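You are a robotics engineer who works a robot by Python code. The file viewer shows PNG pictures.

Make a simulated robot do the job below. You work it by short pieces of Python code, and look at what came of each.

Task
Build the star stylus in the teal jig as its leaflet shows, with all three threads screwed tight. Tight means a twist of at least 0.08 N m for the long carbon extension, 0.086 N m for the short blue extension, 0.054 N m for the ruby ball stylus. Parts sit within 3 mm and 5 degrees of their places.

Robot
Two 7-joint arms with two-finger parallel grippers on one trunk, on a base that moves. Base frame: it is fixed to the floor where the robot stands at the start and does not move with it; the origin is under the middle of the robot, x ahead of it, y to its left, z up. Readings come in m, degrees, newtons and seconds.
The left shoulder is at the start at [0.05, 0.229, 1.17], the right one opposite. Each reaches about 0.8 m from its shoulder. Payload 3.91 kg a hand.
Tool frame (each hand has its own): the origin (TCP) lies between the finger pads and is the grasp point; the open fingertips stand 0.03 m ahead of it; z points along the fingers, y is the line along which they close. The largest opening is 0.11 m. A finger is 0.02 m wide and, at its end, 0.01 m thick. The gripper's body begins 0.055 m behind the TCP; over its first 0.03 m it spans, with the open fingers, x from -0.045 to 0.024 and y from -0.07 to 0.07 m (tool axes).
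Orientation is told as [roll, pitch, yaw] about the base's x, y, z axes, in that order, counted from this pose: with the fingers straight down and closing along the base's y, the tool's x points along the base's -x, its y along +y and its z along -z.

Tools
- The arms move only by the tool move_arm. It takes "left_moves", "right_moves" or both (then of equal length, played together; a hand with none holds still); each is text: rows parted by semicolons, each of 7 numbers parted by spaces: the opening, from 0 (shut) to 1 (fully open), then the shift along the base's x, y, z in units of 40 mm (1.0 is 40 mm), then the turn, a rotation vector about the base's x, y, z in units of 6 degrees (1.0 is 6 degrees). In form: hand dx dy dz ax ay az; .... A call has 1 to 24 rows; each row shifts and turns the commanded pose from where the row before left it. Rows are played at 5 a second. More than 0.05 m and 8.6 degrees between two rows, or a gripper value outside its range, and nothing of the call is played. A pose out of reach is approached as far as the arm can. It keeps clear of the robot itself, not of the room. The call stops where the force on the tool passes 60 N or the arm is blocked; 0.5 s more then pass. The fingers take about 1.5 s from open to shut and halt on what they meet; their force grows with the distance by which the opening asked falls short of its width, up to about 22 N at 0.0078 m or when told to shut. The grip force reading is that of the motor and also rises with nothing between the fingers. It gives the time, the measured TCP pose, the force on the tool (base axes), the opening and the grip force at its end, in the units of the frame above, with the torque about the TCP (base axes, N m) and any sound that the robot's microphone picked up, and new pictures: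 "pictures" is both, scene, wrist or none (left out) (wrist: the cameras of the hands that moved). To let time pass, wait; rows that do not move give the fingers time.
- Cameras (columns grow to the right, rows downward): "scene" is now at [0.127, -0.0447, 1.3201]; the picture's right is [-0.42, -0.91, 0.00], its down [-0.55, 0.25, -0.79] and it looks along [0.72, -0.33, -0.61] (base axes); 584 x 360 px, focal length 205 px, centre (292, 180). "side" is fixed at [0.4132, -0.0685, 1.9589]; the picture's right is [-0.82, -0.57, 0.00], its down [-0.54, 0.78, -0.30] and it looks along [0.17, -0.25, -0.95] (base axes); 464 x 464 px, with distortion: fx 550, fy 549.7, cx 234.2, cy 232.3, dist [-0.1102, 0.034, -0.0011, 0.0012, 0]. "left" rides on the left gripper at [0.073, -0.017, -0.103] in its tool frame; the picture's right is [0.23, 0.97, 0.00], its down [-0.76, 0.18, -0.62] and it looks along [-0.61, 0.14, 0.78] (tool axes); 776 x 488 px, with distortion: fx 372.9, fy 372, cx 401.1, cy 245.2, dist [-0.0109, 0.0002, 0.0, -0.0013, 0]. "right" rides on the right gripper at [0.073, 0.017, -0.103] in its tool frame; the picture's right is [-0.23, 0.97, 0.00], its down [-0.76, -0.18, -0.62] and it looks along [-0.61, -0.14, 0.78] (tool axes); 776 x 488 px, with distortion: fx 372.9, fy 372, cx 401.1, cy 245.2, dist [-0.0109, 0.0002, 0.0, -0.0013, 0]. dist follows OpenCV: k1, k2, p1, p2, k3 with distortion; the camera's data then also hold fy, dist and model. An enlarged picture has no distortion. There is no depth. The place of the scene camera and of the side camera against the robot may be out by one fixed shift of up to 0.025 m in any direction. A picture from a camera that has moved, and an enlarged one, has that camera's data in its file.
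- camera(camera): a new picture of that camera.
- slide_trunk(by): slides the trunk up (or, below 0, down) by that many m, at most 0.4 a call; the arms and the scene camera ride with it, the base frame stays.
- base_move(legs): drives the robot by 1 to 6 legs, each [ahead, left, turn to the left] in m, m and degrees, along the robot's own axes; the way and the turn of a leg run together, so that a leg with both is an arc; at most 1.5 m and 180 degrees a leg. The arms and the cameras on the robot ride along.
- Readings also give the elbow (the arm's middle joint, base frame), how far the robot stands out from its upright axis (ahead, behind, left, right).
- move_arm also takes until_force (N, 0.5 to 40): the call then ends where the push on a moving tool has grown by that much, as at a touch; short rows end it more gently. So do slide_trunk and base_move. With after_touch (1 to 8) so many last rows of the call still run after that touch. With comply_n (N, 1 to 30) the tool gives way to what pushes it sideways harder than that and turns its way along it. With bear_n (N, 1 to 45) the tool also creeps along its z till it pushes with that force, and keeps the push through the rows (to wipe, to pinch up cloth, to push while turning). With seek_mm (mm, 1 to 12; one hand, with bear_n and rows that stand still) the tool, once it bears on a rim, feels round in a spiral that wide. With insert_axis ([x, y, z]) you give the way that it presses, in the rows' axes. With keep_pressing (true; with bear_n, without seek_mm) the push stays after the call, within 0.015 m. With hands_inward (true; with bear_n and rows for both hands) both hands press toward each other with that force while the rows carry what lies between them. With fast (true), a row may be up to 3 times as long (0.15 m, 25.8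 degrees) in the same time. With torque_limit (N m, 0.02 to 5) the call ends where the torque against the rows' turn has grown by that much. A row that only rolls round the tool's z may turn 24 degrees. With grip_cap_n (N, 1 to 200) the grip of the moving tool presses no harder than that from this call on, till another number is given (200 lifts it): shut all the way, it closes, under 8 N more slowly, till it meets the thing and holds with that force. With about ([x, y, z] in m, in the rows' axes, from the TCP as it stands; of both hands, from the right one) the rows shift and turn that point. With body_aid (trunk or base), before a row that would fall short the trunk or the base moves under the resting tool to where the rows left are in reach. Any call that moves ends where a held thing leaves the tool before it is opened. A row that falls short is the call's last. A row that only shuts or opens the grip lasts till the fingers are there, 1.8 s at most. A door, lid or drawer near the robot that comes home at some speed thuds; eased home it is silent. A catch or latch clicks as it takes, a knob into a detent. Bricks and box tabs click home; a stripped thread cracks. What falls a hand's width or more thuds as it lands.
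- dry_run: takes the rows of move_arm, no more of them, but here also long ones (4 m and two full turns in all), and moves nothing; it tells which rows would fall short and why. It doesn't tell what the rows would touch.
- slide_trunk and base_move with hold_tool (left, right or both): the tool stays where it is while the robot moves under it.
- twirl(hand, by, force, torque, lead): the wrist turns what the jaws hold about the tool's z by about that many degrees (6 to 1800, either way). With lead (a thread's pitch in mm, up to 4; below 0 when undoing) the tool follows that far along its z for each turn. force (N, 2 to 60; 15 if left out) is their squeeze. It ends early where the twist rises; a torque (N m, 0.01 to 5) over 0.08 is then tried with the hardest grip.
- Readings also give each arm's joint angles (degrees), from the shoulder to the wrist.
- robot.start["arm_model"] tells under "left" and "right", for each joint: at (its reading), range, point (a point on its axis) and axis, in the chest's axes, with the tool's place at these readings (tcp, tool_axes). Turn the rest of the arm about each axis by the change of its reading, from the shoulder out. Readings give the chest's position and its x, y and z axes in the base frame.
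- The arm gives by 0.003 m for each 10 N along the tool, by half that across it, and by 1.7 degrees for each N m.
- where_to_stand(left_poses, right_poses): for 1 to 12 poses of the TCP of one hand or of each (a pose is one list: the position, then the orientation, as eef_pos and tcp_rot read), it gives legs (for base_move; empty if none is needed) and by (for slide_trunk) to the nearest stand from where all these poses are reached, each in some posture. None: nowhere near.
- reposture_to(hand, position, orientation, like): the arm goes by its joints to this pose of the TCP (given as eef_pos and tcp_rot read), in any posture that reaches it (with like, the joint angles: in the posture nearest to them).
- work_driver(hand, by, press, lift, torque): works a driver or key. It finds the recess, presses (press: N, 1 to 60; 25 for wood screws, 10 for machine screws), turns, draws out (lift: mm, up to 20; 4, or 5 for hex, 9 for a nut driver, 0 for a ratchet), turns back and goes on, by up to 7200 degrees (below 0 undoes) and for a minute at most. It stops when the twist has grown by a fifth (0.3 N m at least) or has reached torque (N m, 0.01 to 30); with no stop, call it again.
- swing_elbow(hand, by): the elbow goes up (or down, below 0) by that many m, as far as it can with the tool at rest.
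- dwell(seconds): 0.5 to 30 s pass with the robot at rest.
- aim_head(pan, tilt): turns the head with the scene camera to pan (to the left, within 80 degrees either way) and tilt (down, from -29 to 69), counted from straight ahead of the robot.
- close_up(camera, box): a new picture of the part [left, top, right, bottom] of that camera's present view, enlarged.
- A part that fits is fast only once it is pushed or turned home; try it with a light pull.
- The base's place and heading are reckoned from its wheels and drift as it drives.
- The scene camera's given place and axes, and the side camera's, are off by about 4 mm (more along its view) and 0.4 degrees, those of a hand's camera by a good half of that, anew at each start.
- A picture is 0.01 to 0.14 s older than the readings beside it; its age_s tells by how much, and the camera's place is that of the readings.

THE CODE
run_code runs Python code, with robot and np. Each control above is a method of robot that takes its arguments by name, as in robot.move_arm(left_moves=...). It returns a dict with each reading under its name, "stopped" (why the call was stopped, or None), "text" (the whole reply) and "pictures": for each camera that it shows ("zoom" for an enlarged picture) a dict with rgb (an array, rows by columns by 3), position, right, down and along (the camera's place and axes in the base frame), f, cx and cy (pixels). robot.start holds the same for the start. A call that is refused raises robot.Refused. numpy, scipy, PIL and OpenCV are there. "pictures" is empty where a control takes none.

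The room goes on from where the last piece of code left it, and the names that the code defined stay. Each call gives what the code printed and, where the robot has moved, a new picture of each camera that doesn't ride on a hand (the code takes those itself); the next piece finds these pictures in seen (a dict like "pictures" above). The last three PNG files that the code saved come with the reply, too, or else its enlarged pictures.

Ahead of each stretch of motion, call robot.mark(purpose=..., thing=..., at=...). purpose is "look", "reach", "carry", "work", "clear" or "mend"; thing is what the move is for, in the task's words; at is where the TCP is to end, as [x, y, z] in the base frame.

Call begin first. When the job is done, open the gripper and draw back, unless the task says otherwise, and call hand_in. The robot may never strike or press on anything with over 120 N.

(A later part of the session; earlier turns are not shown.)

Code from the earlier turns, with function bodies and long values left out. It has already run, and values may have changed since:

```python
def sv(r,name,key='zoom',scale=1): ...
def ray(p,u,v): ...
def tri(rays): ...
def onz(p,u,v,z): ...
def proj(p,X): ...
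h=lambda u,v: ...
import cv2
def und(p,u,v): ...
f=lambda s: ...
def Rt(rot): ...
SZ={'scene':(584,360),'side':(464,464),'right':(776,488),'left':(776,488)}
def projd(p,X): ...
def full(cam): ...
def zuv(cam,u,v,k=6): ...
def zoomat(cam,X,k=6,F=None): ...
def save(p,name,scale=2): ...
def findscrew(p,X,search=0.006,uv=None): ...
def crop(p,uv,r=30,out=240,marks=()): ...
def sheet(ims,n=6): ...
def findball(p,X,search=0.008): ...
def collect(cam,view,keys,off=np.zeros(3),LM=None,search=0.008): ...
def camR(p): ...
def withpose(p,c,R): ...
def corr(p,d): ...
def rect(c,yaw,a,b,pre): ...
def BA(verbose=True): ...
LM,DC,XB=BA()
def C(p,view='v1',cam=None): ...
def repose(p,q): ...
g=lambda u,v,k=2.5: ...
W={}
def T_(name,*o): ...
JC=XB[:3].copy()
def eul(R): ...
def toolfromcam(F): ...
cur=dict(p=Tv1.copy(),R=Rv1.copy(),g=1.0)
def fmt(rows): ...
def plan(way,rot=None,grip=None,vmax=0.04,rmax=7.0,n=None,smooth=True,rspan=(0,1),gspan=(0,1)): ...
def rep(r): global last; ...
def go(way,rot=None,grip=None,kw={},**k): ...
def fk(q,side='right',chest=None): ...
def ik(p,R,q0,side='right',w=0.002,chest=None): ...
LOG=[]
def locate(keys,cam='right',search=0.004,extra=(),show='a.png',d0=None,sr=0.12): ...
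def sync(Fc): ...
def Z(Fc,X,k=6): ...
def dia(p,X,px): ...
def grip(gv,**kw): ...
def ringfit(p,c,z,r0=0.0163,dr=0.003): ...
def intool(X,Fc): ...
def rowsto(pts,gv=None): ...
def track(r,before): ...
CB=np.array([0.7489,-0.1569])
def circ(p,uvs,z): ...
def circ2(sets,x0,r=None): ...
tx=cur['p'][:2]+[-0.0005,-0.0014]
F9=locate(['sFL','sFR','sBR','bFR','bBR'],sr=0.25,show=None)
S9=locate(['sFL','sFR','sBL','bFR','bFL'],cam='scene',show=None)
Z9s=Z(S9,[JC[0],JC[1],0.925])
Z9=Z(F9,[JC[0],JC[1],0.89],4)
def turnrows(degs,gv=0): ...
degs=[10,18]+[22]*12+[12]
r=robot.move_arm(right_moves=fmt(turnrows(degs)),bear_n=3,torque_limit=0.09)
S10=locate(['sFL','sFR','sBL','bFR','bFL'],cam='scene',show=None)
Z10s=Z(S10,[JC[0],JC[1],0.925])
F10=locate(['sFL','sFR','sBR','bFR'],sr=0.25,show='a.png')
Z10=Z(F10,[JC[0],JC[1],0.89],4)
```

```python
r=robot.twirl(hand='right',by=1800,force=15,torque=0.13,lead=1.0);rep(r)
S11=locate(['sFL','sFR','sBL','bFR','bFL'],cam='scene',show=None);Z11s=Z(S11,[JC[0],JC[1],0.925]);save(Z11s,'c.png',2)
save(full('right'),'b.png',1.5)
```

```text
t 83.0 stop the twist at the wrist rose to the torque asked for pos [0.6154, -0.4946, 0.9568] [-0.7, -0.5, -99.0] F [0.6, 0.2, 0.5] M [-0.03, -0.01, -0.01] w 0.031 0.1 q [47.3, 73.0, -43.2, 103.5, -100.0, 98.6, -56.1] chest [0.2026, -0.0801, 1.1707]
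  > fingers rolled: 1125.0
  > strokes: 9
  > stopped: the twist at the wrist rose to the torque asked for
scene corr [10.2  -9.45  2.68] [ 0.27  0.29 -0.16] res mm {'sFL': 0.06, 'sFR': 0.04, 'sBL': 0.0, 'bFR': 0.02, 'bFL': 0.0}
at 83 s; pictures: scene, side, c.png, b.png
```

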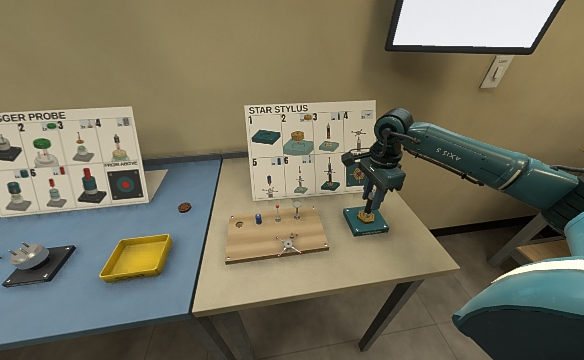

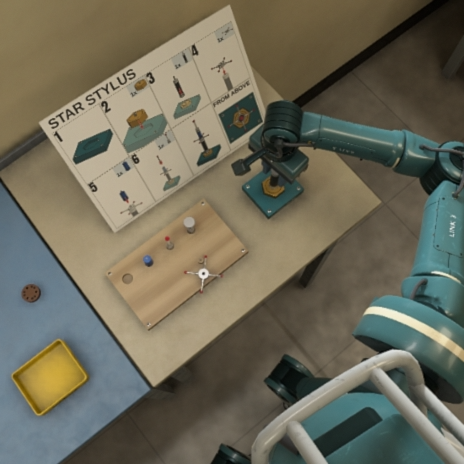

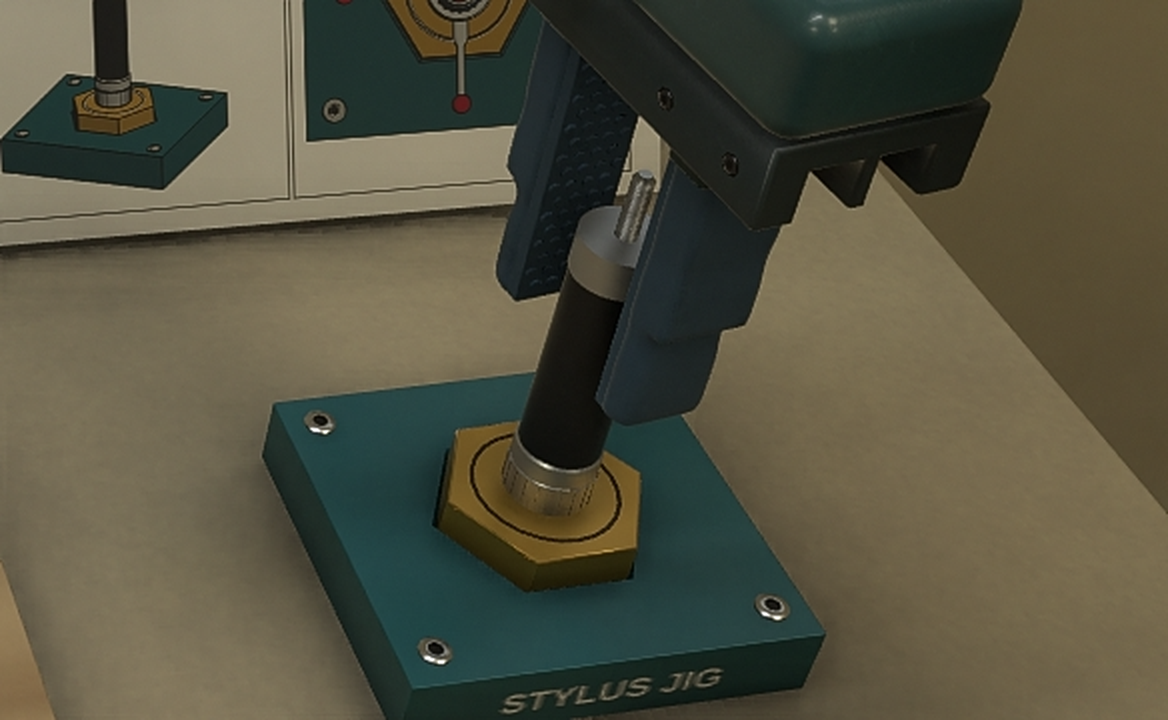

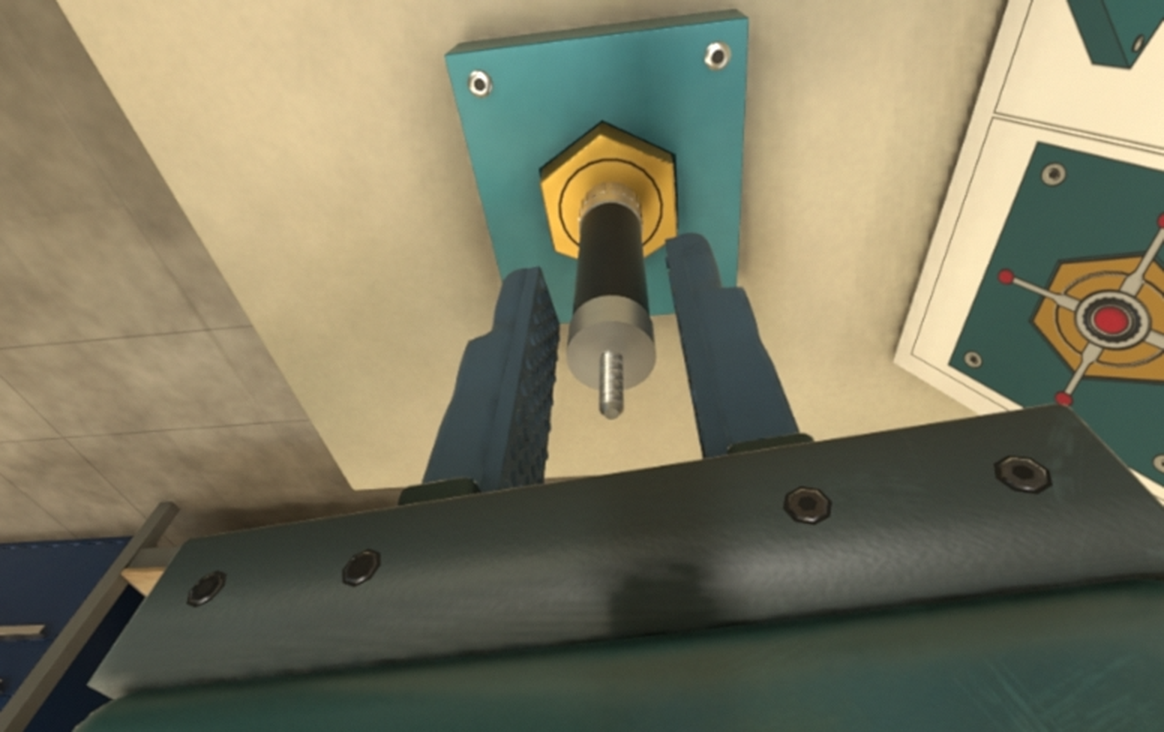

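```python
F11=locate(['sFL','sBL'],sr=0.25,show=None)
Z11=Z(F11,[JC[0],JC[1],0.885],6);save(Z11,'a.png',1.5);print(ringfit(Z11,JC,0.8815),ringfit(Z11s,JC,0.8815))
Z11t=Z(F11,[JC[0],JC[1],0.97],5);save(Z11t,'b.png',1.5)
ims=[crop(Z11s,proj(Z11s,[JC[0],JC[1],0.9795]),25,600),crop(Z11s,proj(Z11s,[JC[0],JC[1],0.8815]),50,600)]
save(sheet(ims,2),'c.png',1)
```

```text
right corr [-1.19  2.51 -0.17] [ 0.11  0.05 -0.07] res mm {'sFL': 0.01, 'sBL': 0.0}
tool [ 0.6171 -0.4932  0.9598] [ -0.64  -0.42 -98.92] | planned [ 0.6181 -0.4919  0.9669] [ 0.  0. 10.] | read [0.6154, -0.4946, 0.9568] [-0.7, -0.5, -99.0]
(array([ 0.617 , -0.4935,  0.8815]), np.float64(0.016895892214097537), np.float64(0.05117246259076294)) (array([ 0.6171, -0.4936,  0.8815]), np.float64(0.0168835288016954), np.float64(0.05094104908618009))
at 83 s; pictures: a.png, b.png, c.png
```

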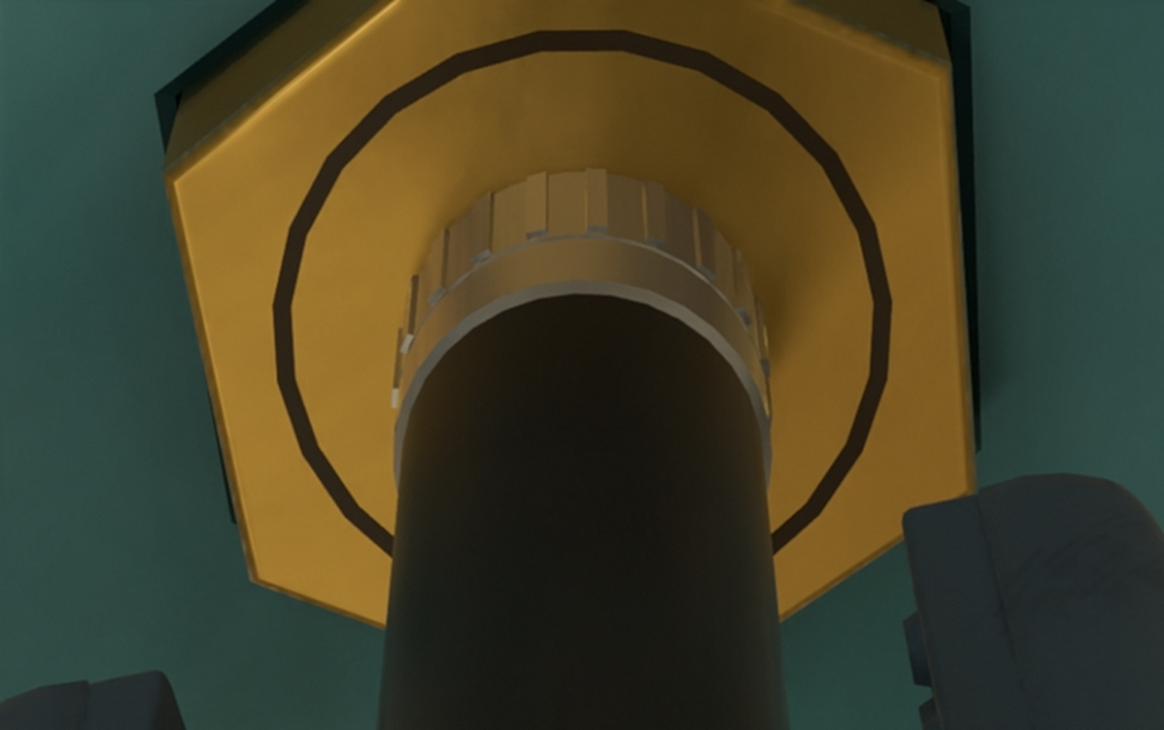

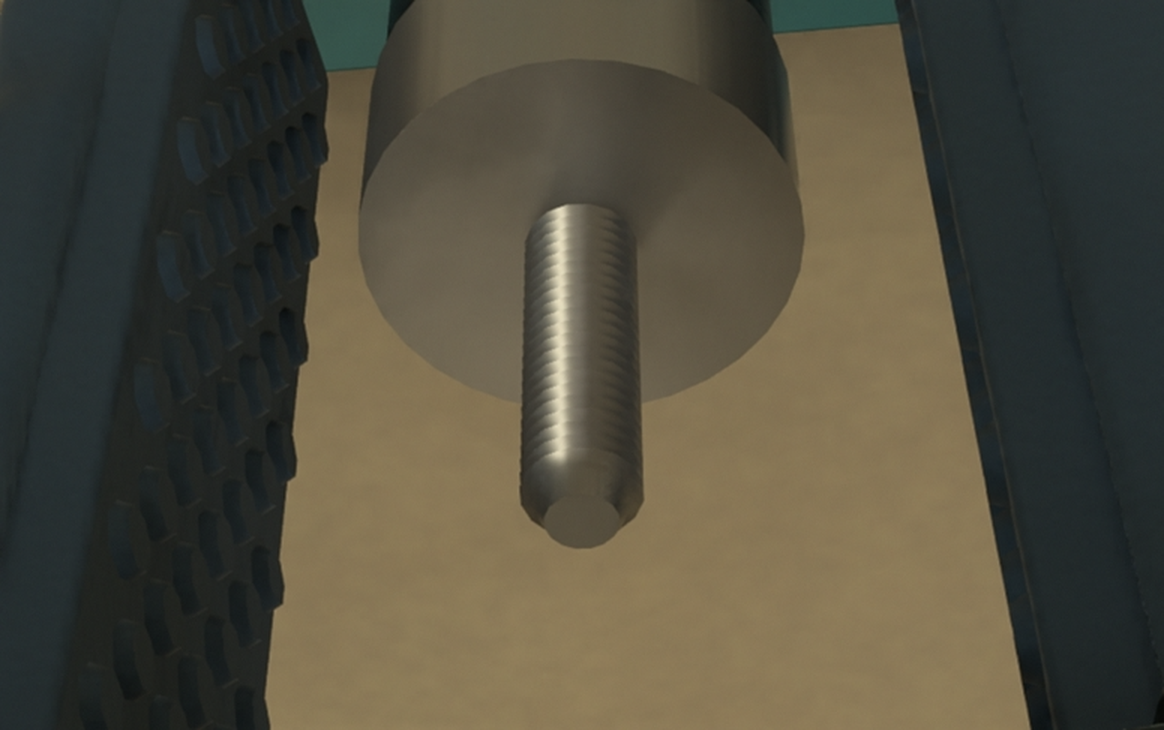

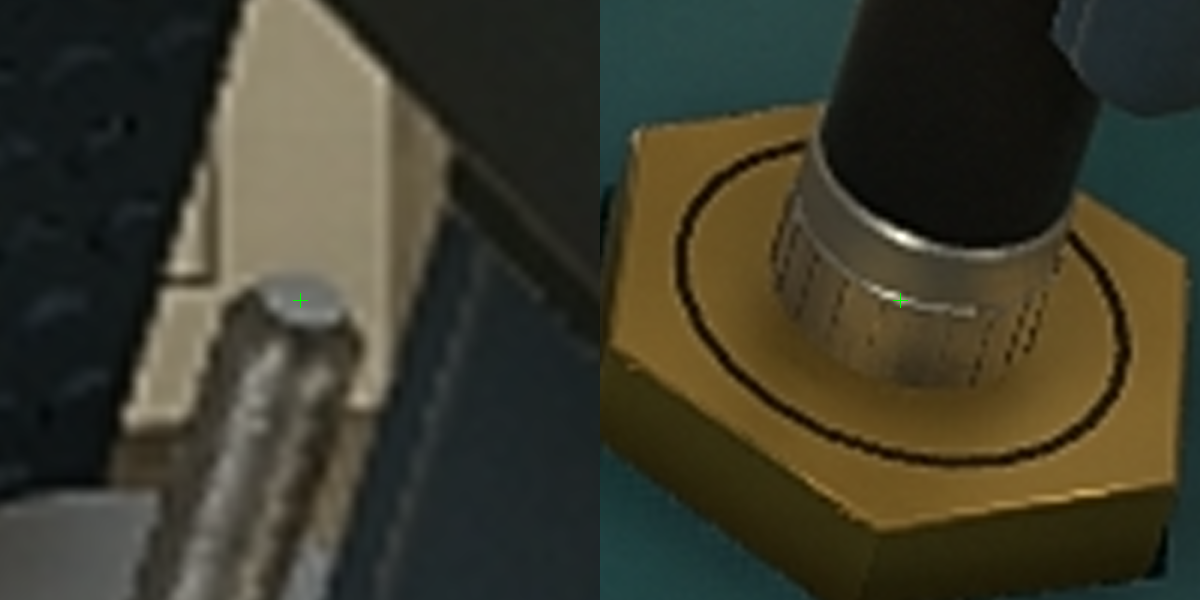

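```python
uvs=proj(Z11s,[JC[0],JC[1],0.9795])+np.array([2,-1])/12
T_('stud2',(Z11s,uvs),(Z11t,g(582,521,1.5)))
for z in (0.8815,0.8825): print(circ(Z11,[g(*q,1.5) for q in [(595,169),(537,173),(484,196),(440,233),(414,277),(655,182),(700,209),(742,251),(762,304)]],z))
sync(F11);cur['g']=0.031/0.11
ST=np.mean([LM[k] for k in ['s1','s2','s3','s4']],0);SA=np.mean([np.degrees(np.arctan2(*(LM[k]-ST)[1::-1]))%90 for k in ['s1','s2','s3','s4']]);print(ST,SA)
way=[[JC[0],JC[1],1.02],[JC[0],JC[1]+0.01,1.05],[0.624,-0.31,1.02],[ST[0],ST[1],0.97],[ST[0],ST[1],0.916]]
rows,new,X=plan(way,[0,0,SA-45],0.34,rspan=(0.15,0.92));print(X);d=robot.dry_run(right_moves=fmt(rows))['text'];print(d)
assert d.startswith('every')
robot.mark(purpose='reach',thing='star',at=[0.6265,-0.2537,0.9005])
r=go(way,[0,0,SA-45],0.34,rspan=(0.15,0.92),gspan=(0,0.05))
F12=locate(['s3','s4','bFR','bFL'],sr=0.25);save(F12,'b.png',2)
```

```text
stud2 [ 0.617  -0.4935  0.9796] [0.01 0.01]
(array([ 0.6169, -0.494 ,  0.8815]), np.float64(20.81), np.float64(0.1))
(array([ 0.6171, -0.4936,  0.8825]), np.float64(20.7), np.float64(0.1))
[ 0.6264 -0.2537  0.8738] 29.11031470589088
[[ 0.6171 -0.4932  0.9598]
 [ 0.6171 -0.4932  0.9621]
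 [ 0.6171 -0.4932  0.9691]
 [ 0.6171 -0.4933  0.9806]
 [ 0.6171 -0.4932  0.9967]
 [ 0.617  -0.4921  1.0174]
 [ 0.6171 -0.4843  1.0393]
 [ 0.618  -0.4606  1.0425]
 [ 0.6189 -0.4365  1.0408]
 [ 0.6199 -0.4125  1.0376]
 [ 0.6208 -0.3887  1.0336]
 [ 0.6218 -0.365   1.0287]
 [ 0.6227 -0.3416  1.0228]
 [ 0.6237 -0.3186  1.0153]
 [ 0.6246 -0.2967  1.0053]
 [ 0.6254 -0.2774  0.9909]
 [ 0.6261 -0.2622  0.9721]
 [ 0.6264 -0.2551  0.9528]
 [ 0.6264 -0.2538  0.9367]
 [ 0.6264 -0.2537  0.9252]
 [ 0.6264 -0.2537  0.9183]
 [ 0.6264 -0.2537  0.916 ]]
every row is in reach
t 87.5 stop None pos [0.6267, -0.2542, 0.9135] [-0.3, -0.1, -16.3] F [0.0, 0.9, 0.0] M [0.02, -0.02, -0.01] w 0.0368 0.1 q [69.7, 44.9, -77.7, 110.2, -104.3, 93.1, -100.2] chest [0.203, -0.0798, 1.1708]
  > right joints allow a turn about the tool's z of: [280.0, -70.0]
right corr [-13.81 -12.14  15.23] [ 5.92 -3.93  1.18] res mm {'s3': 0.29, 's4': 5.09, 'bFR': 0.09, 'bFL': 0.03}
tool [ 0.6198 -0.254   0.9335] [  6.49  -2.35 -15.15] | planned [ 0.6264 -0.2537  0.916 ] [  0.     0.   -15.89] | read [0.6267, -0.2542, 0.9135] [-0.3, -0.1, -16.3]
at 88 s; pictures: scene, side, a.png, b.png
```

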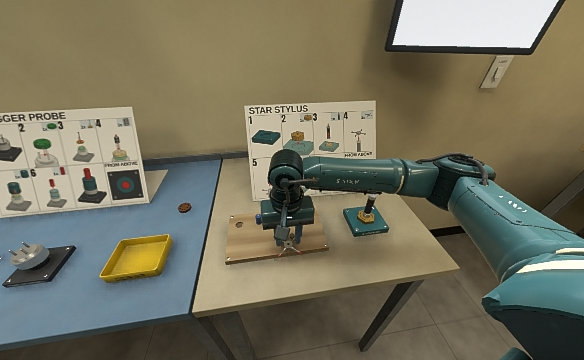

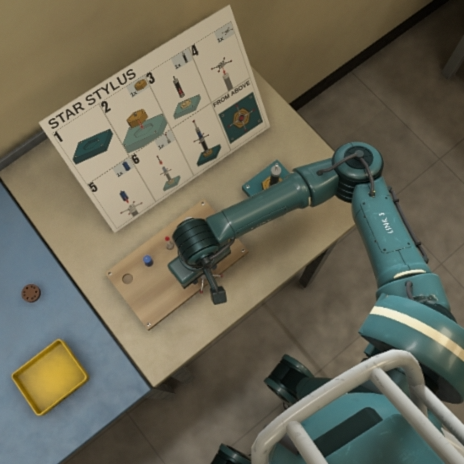

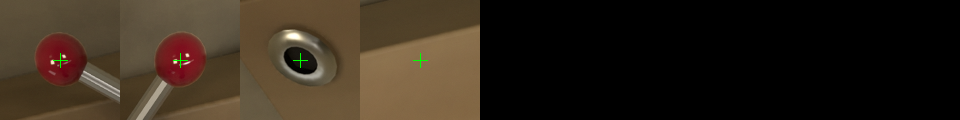

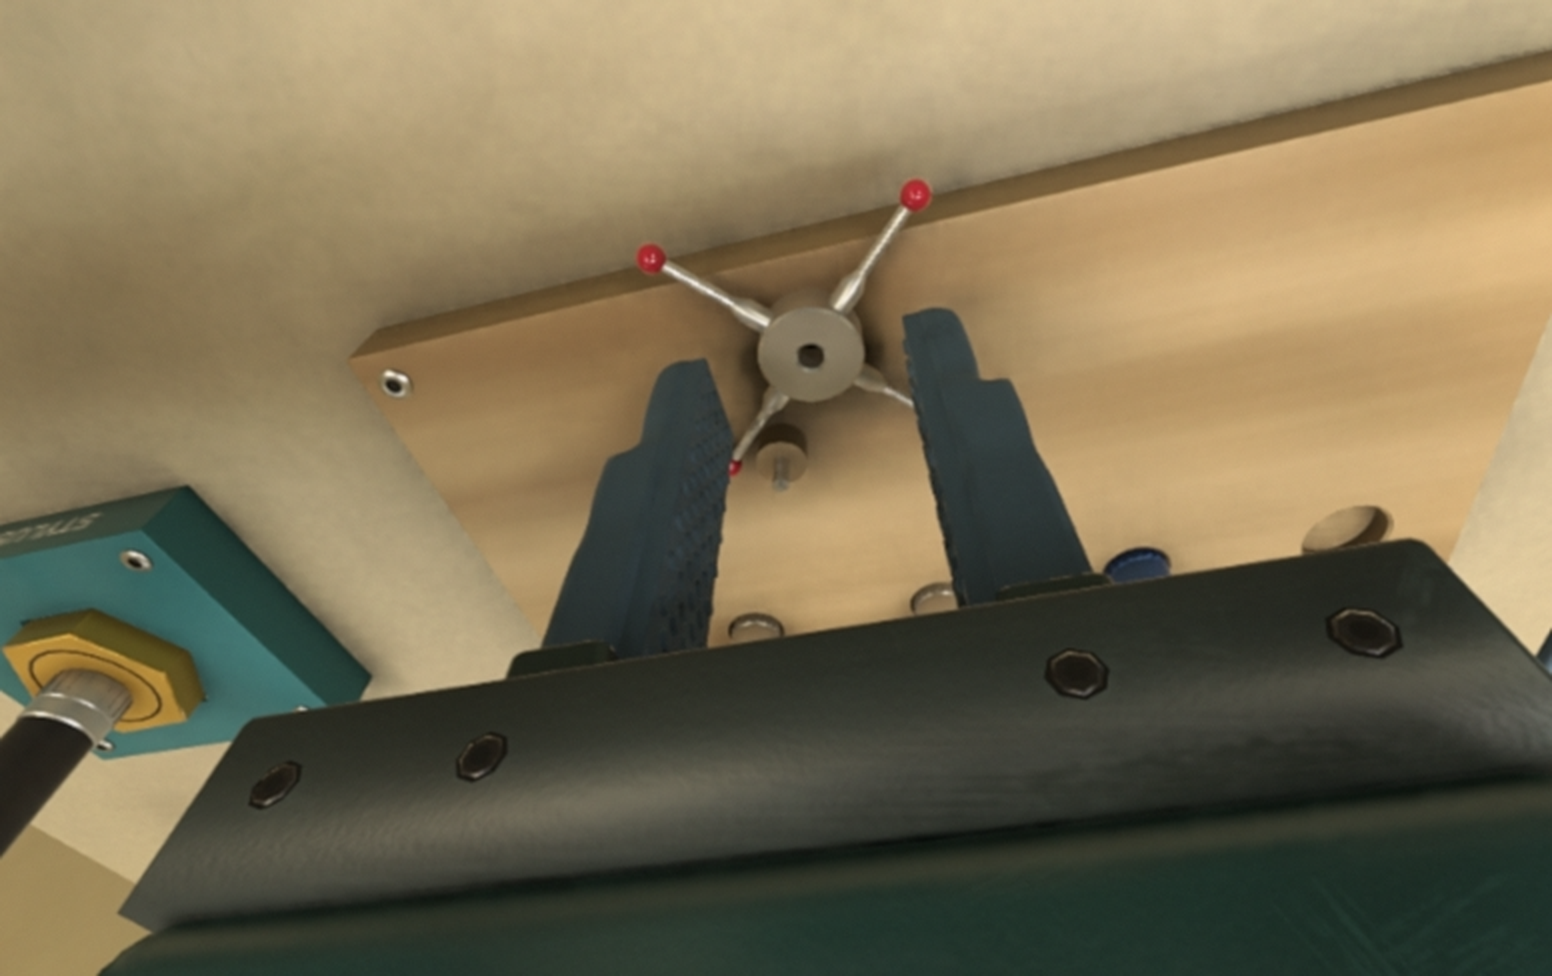

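```python
LOG.pop()
_loc=locate
def locate(keys,cam='right',**k):
    F=full(cam);Wd,Hh=SZ[cam]
    keys=[q for q in keys if 10<projd(F,LM[q])[0]<Wd-10 and 10<projd(F,LM[q])[1]<Hh-10]
    return _loc(keys,cam,**k)
F12=locate(['s3','s4','bFR','sFL'],sr=0.25,show=None)
Z12=Z(F12,[JC[0],JC[1],0.883],6);save(Z12,'a.png',2)
S12=locate(['sFL','sFR','sBL','bFR','bFL'],cam='scene',show=None)
Z12h=Z(S12,[CB[0],CB[1],0.865]);Z12h2=Z(F12,[CB[0],CB[1],0.865])
def drawc(p,c,r,im,uv0,k,out,col=(0,255,0)):
    a=np.radians(np.arange(0,360,12));uv=proj(p,np.c_[c[0]+r*np.cos(a),c[1]+r*np.sin(a),np.full(len(a),c[2])])
    for q in (uv-uv0)*k+out/2: cv2.circle(im,(int(round(q[0])),int(round(q[1]))),1,col,-1)
ims=[]
for p,rr in ((Z12h,40),(Z12h2,160)):
    uv0=proj(p,[0.7490,-0.1569,0.8685]);im=crop(p,uv0,rr,700);drawc(p,[0.7490,-0.1569,0.8684],0.0115,im,uv0,350/rr,700);drawc(p,[0.7490,-0.1569,0.8612],0.0115,im,uv0,350/rr,700,(255,0,0));ims.append(im)
save(sheet(ims,2),'b.png',1)
Z12s=Z(F12,W['startop'],4);save(Z12s,'c.png',1.5)
```

```text
right corr [ 0.93  0.18 -0.3 ] [ 0.01 -0.03 -0.11] res mm {'s3': 0.01, 's4': 0.01, 'bFR': 0.01, 'sFL': 0.0}
tool [ 0.6271 -0.2535  0.9163] [ -0.26  -0.18 -16.29] | planned [ 0.6264 -0.2537  0.916 ] [  0.     0.   -15.89] | read [0.6267, -0.2542, 0.9135] [-0.3, -0.1, -16.3]
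scene corr [10.38 -9.57  2.87] [ 0.28  0.31 -0.16] res mm {'sFL': 0.01, 'sFR': 0.01, 'sBL': 0.02, 'bFR': 0.02, 'bFL': 0.01}
at 88 s; pictures: a.png, b.png, c.png
```

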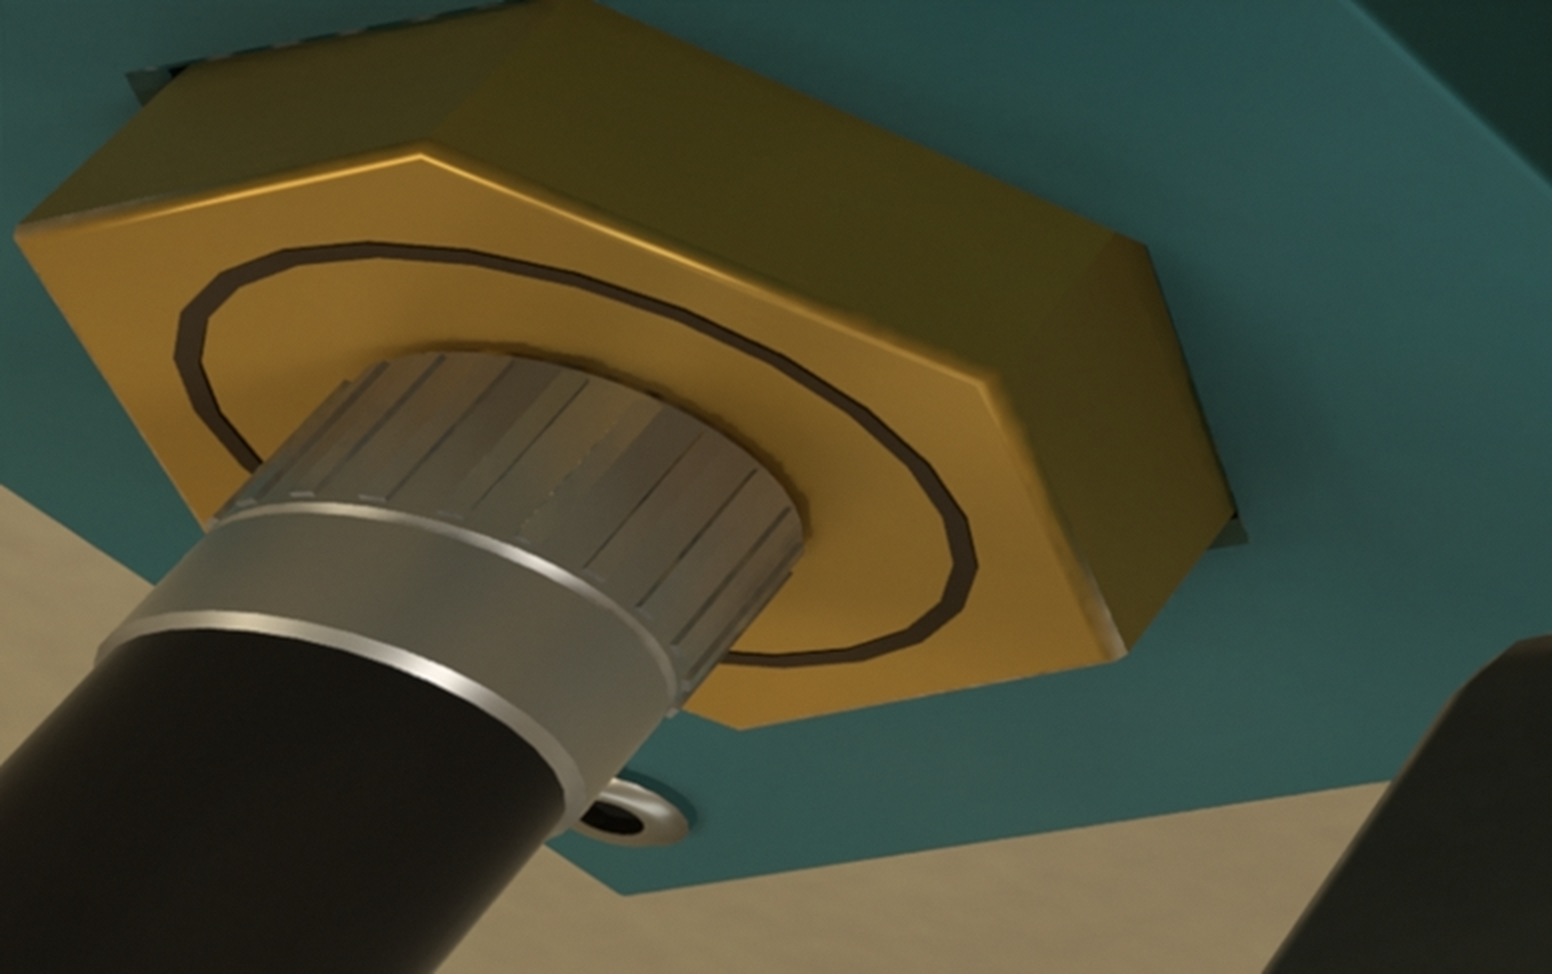

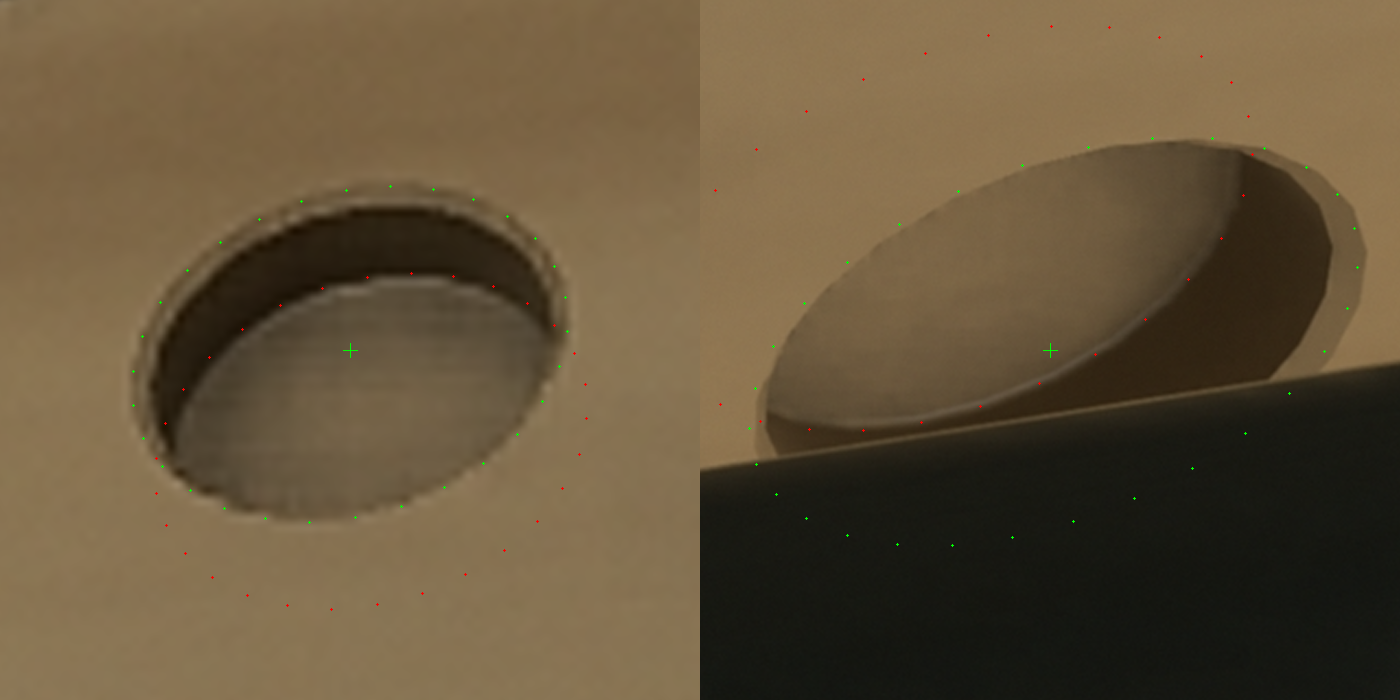

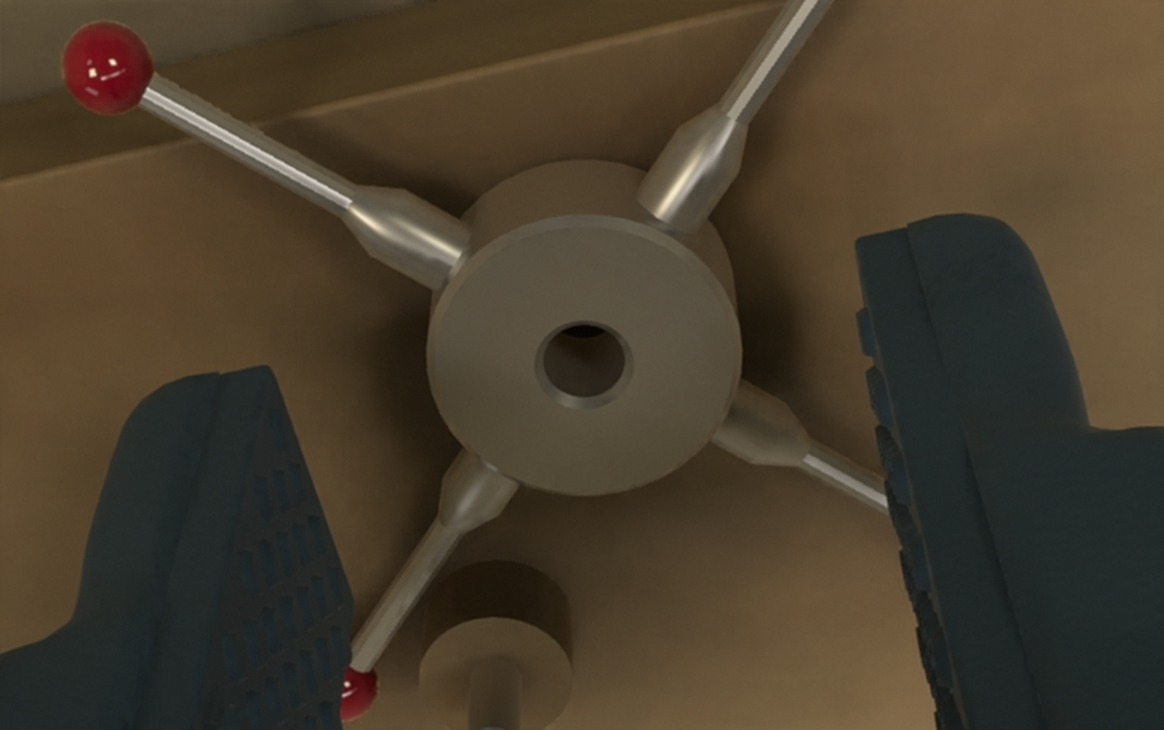

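```python
print(circ(Z12s,[g(*q,1.5) for q in [(585,214),(427,358),(742,355),(585,496),(470,456),(700,455)]],0.878))
cur['p']=F12['tool'][0].copy()
go([[ST[0]+0.0001,ST[1],0.9008]],[0.2,0.15,SA-45+0.35],n=4);cur['R']=Rt([0,0,SA-45])
r=grip(0,grip_cap_n=12)
F13=locate(['bFR','sFL','s3','s4'],sr=0.25,show=None)
Z13s=Z(F13,W['startop'],3);save(Z13s,'c.png',2)
```

```text
(array([ 0.6265, -0.2536,  0.878 ]), np.float64(22.13), np.float64(0.14))
t 88.6 stop None pos [0.6256, -0.2547, 0.8968] [-0.3, -0.2, -15.9] F [-0.6, -0.4, -0.2] M [-0.01, 0.0, -0.02] w 0.0368 0.0 q [68.2, 44.8, -78.7, 109.8, -106.0, 91.4, -100.8] chest [0.203, -0.0798, 1.1708]
  > right joints allow a turn about the tool's z of: [280.0, -70.0]
t 89.7 stop None pos [0.6246, -0.255, 0.8994] [0.1, 0.3, -15.7] F [-0.2, -0.2, -0.1] M [0.02, 0.0, -0.01] w 0.0257 9.9 q [68.1, 45.1, -78.4, 109.6, -105.5, 91.0, -101.4] chest [0.203, -0.0798, 1.1708]
  > right joints allow a turn about the tool's z of: [280.0, -70.0]
right corr [-1.1   0.73  1.69] [-0.05  0.11 -0.12] res mm {'bFR': 0.21, 'sFL': 0.05, 's3': 0.14, 's4': 0.05}
tool [ 0.6264 -0.2538  0.9011] [  0.19   0.3  -15.86] | planned [ 0.6265 -0.2537  0.9008] [  0.     0.   -15.89] | read [0.6246, -0.255, 0.8994] [0.1, 0.3, -15.7]
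at 90 s; pictures: scene, side, c.png
```

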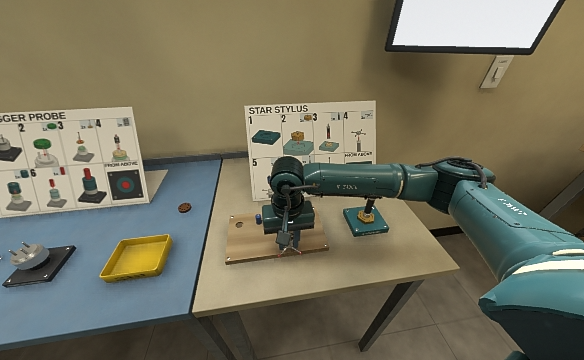

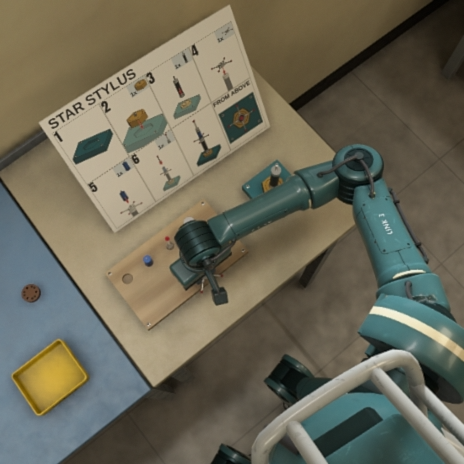

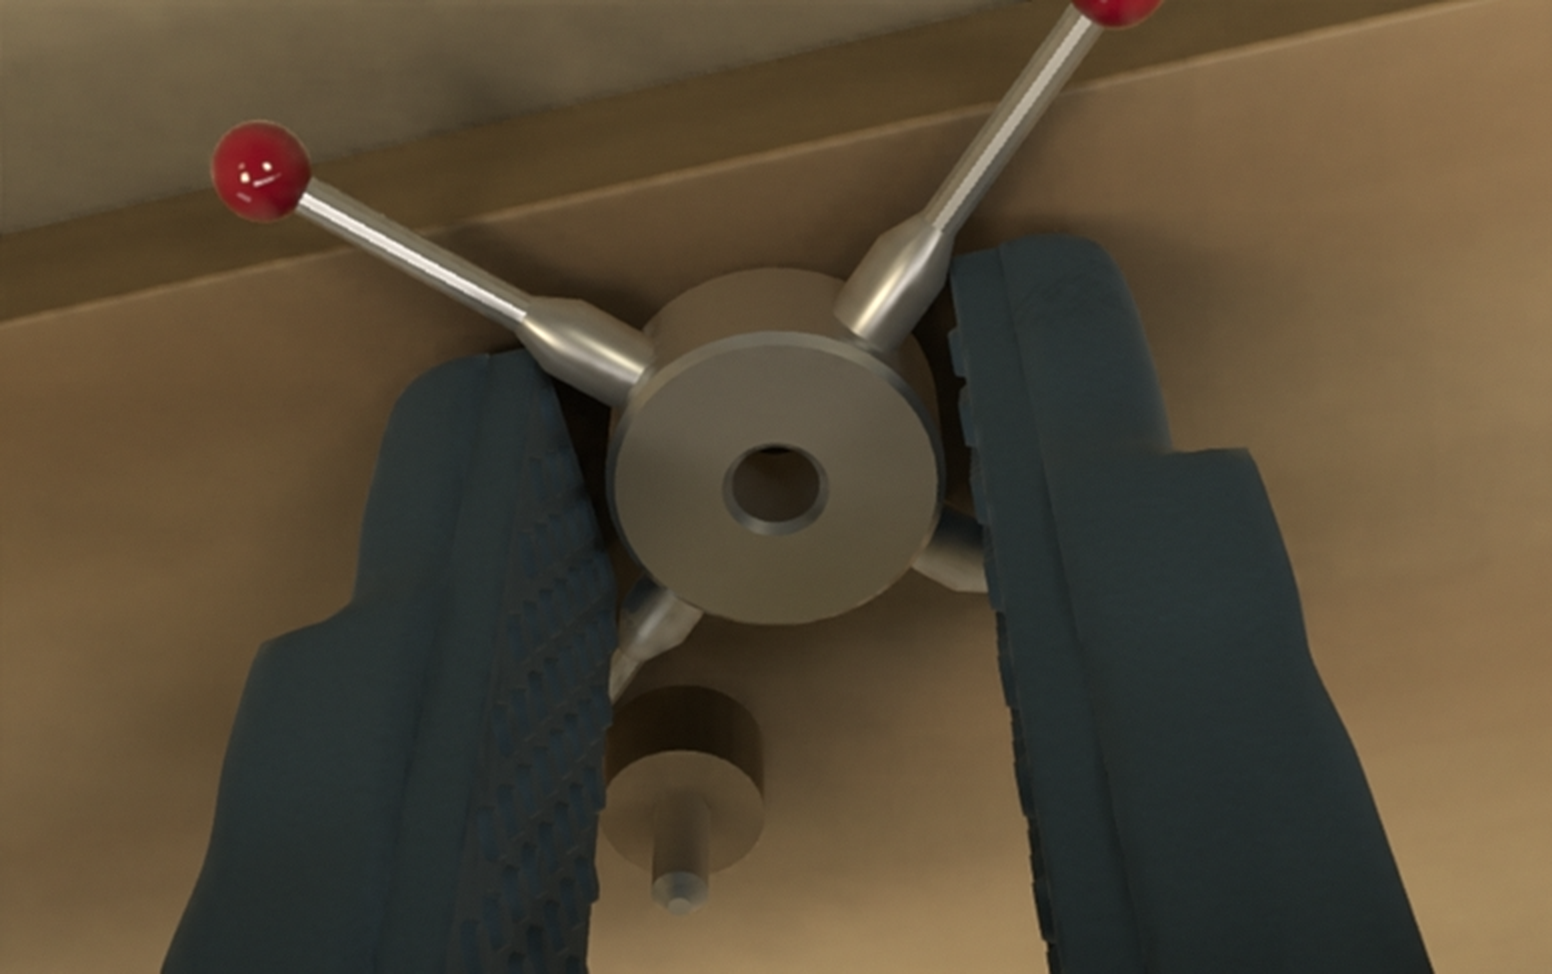

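```python
AX=np.array([0.6170,-0.4935])
cur['p']=F13['tool'][0].copy()
way=[[ST[0],ST[1],0.96],[0.623,-0.33,1.04],[AX[0],AX[1],1.06],[AX[0],AX[1],1.035],[AX[0],AX[1],1.0175]]
rows,new,X=plan(way,[0,0,-60.3],rspan=(0.15,0.85),vmax=0.033);print(X);d=robot.dry_run(right_moves=fmt(rows))['text'];print(d)
assert d.startswith('every')
robot.mark(purpose='carry',thing='star onto the long carbon extension',at=[0.617,-0.4935,0.994])
r=go(way,[0,0,-60.3],rspan=(0.15,0.85),vmax=0.033)
F14=locate(['sFL','sFR','sBL','bFR','bBR'],sr=0.25,show=None);save(F14,'a.png',1.5)
S14=locate(['sFL','sFR','sBL','bFR','bFL'],cam='scene',show=None);Z14s=Z(S14,[JC[0],JC[1],0.98]);save(Z14s,'c.png',2.5)
Z14=Z(F14,[JC[0],JC[1],0.985],3.5);save(Z14,'b.png',2)
```

```text
[[ 0.6264 -0.2538  0.9011]
 [ 0.6264 -0.2538  0.9054]
 [ 0.6264 -0.2538  0.9181]
 [ 0.6264 -0.2551  0.9391]
 [ 0.6259 -0.2656  0.9667]
 [ 0.625  -0.2845  0.992 ]
 [ 0.624  -0.3075  1.0138]
 [ 0.6229 -0.3348  1.0298]
 [ 0.6218 -0.3645  1.0407]
 [ 0.6206 -0.3955  1.0477]
 [ 0.6194 -0.4269  1.0517]
 [ 0.6183 -0.4585  1.0542]
 [ 0.6172 -0.4879  1.0525]
 [ 0.617  -0.4935  1.0344]
 [ 0.617  -0.4935  1.0217]
 [ 0.617  -0.4935  1.0175]]
every row is in reach
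t 93.0 stop None pos [0.6171, -0.4936, 1.0145] [-0.1, 0.1, -60.1] F [-0.9, -0.1, -0.1] M [0.0, 0.04, -0.03] w 0.0256 10.1 q [73.8, 76.8, -65.1, 103.6, -91.3, 99.9, -93.8] chest [0.203, -0.0798, 1.1708]
  > right joints allow a turn about the tool's z of: [260.0, -70.0]
right corr [-0.49  1.87  0.42] [0.11 0.03 0.  ] res mm {'sFR': 0.0, 'sBL': 0.0}
tool [ 0.617  -0.4933  1.0171] [ -0.03   0.15 -60.13] | planned [ 0.617  -0.4935  1.0175] [  0.    0.  -60.3] | read [0.6171, -0.4936, 1.0145] [-0.1, 0.1, -60.1]
scene corr [10.33 -9.38  2.75] [ 0.27  0.3  -0.17] res mm {'sFL': 0.0, 'sFR': 0.01, 'sBL': 0.01, 'bFR': 0.02, 'bFL': 0.01}
at 93 s; pictures: scene, side, a.png, c.png, b.png
```

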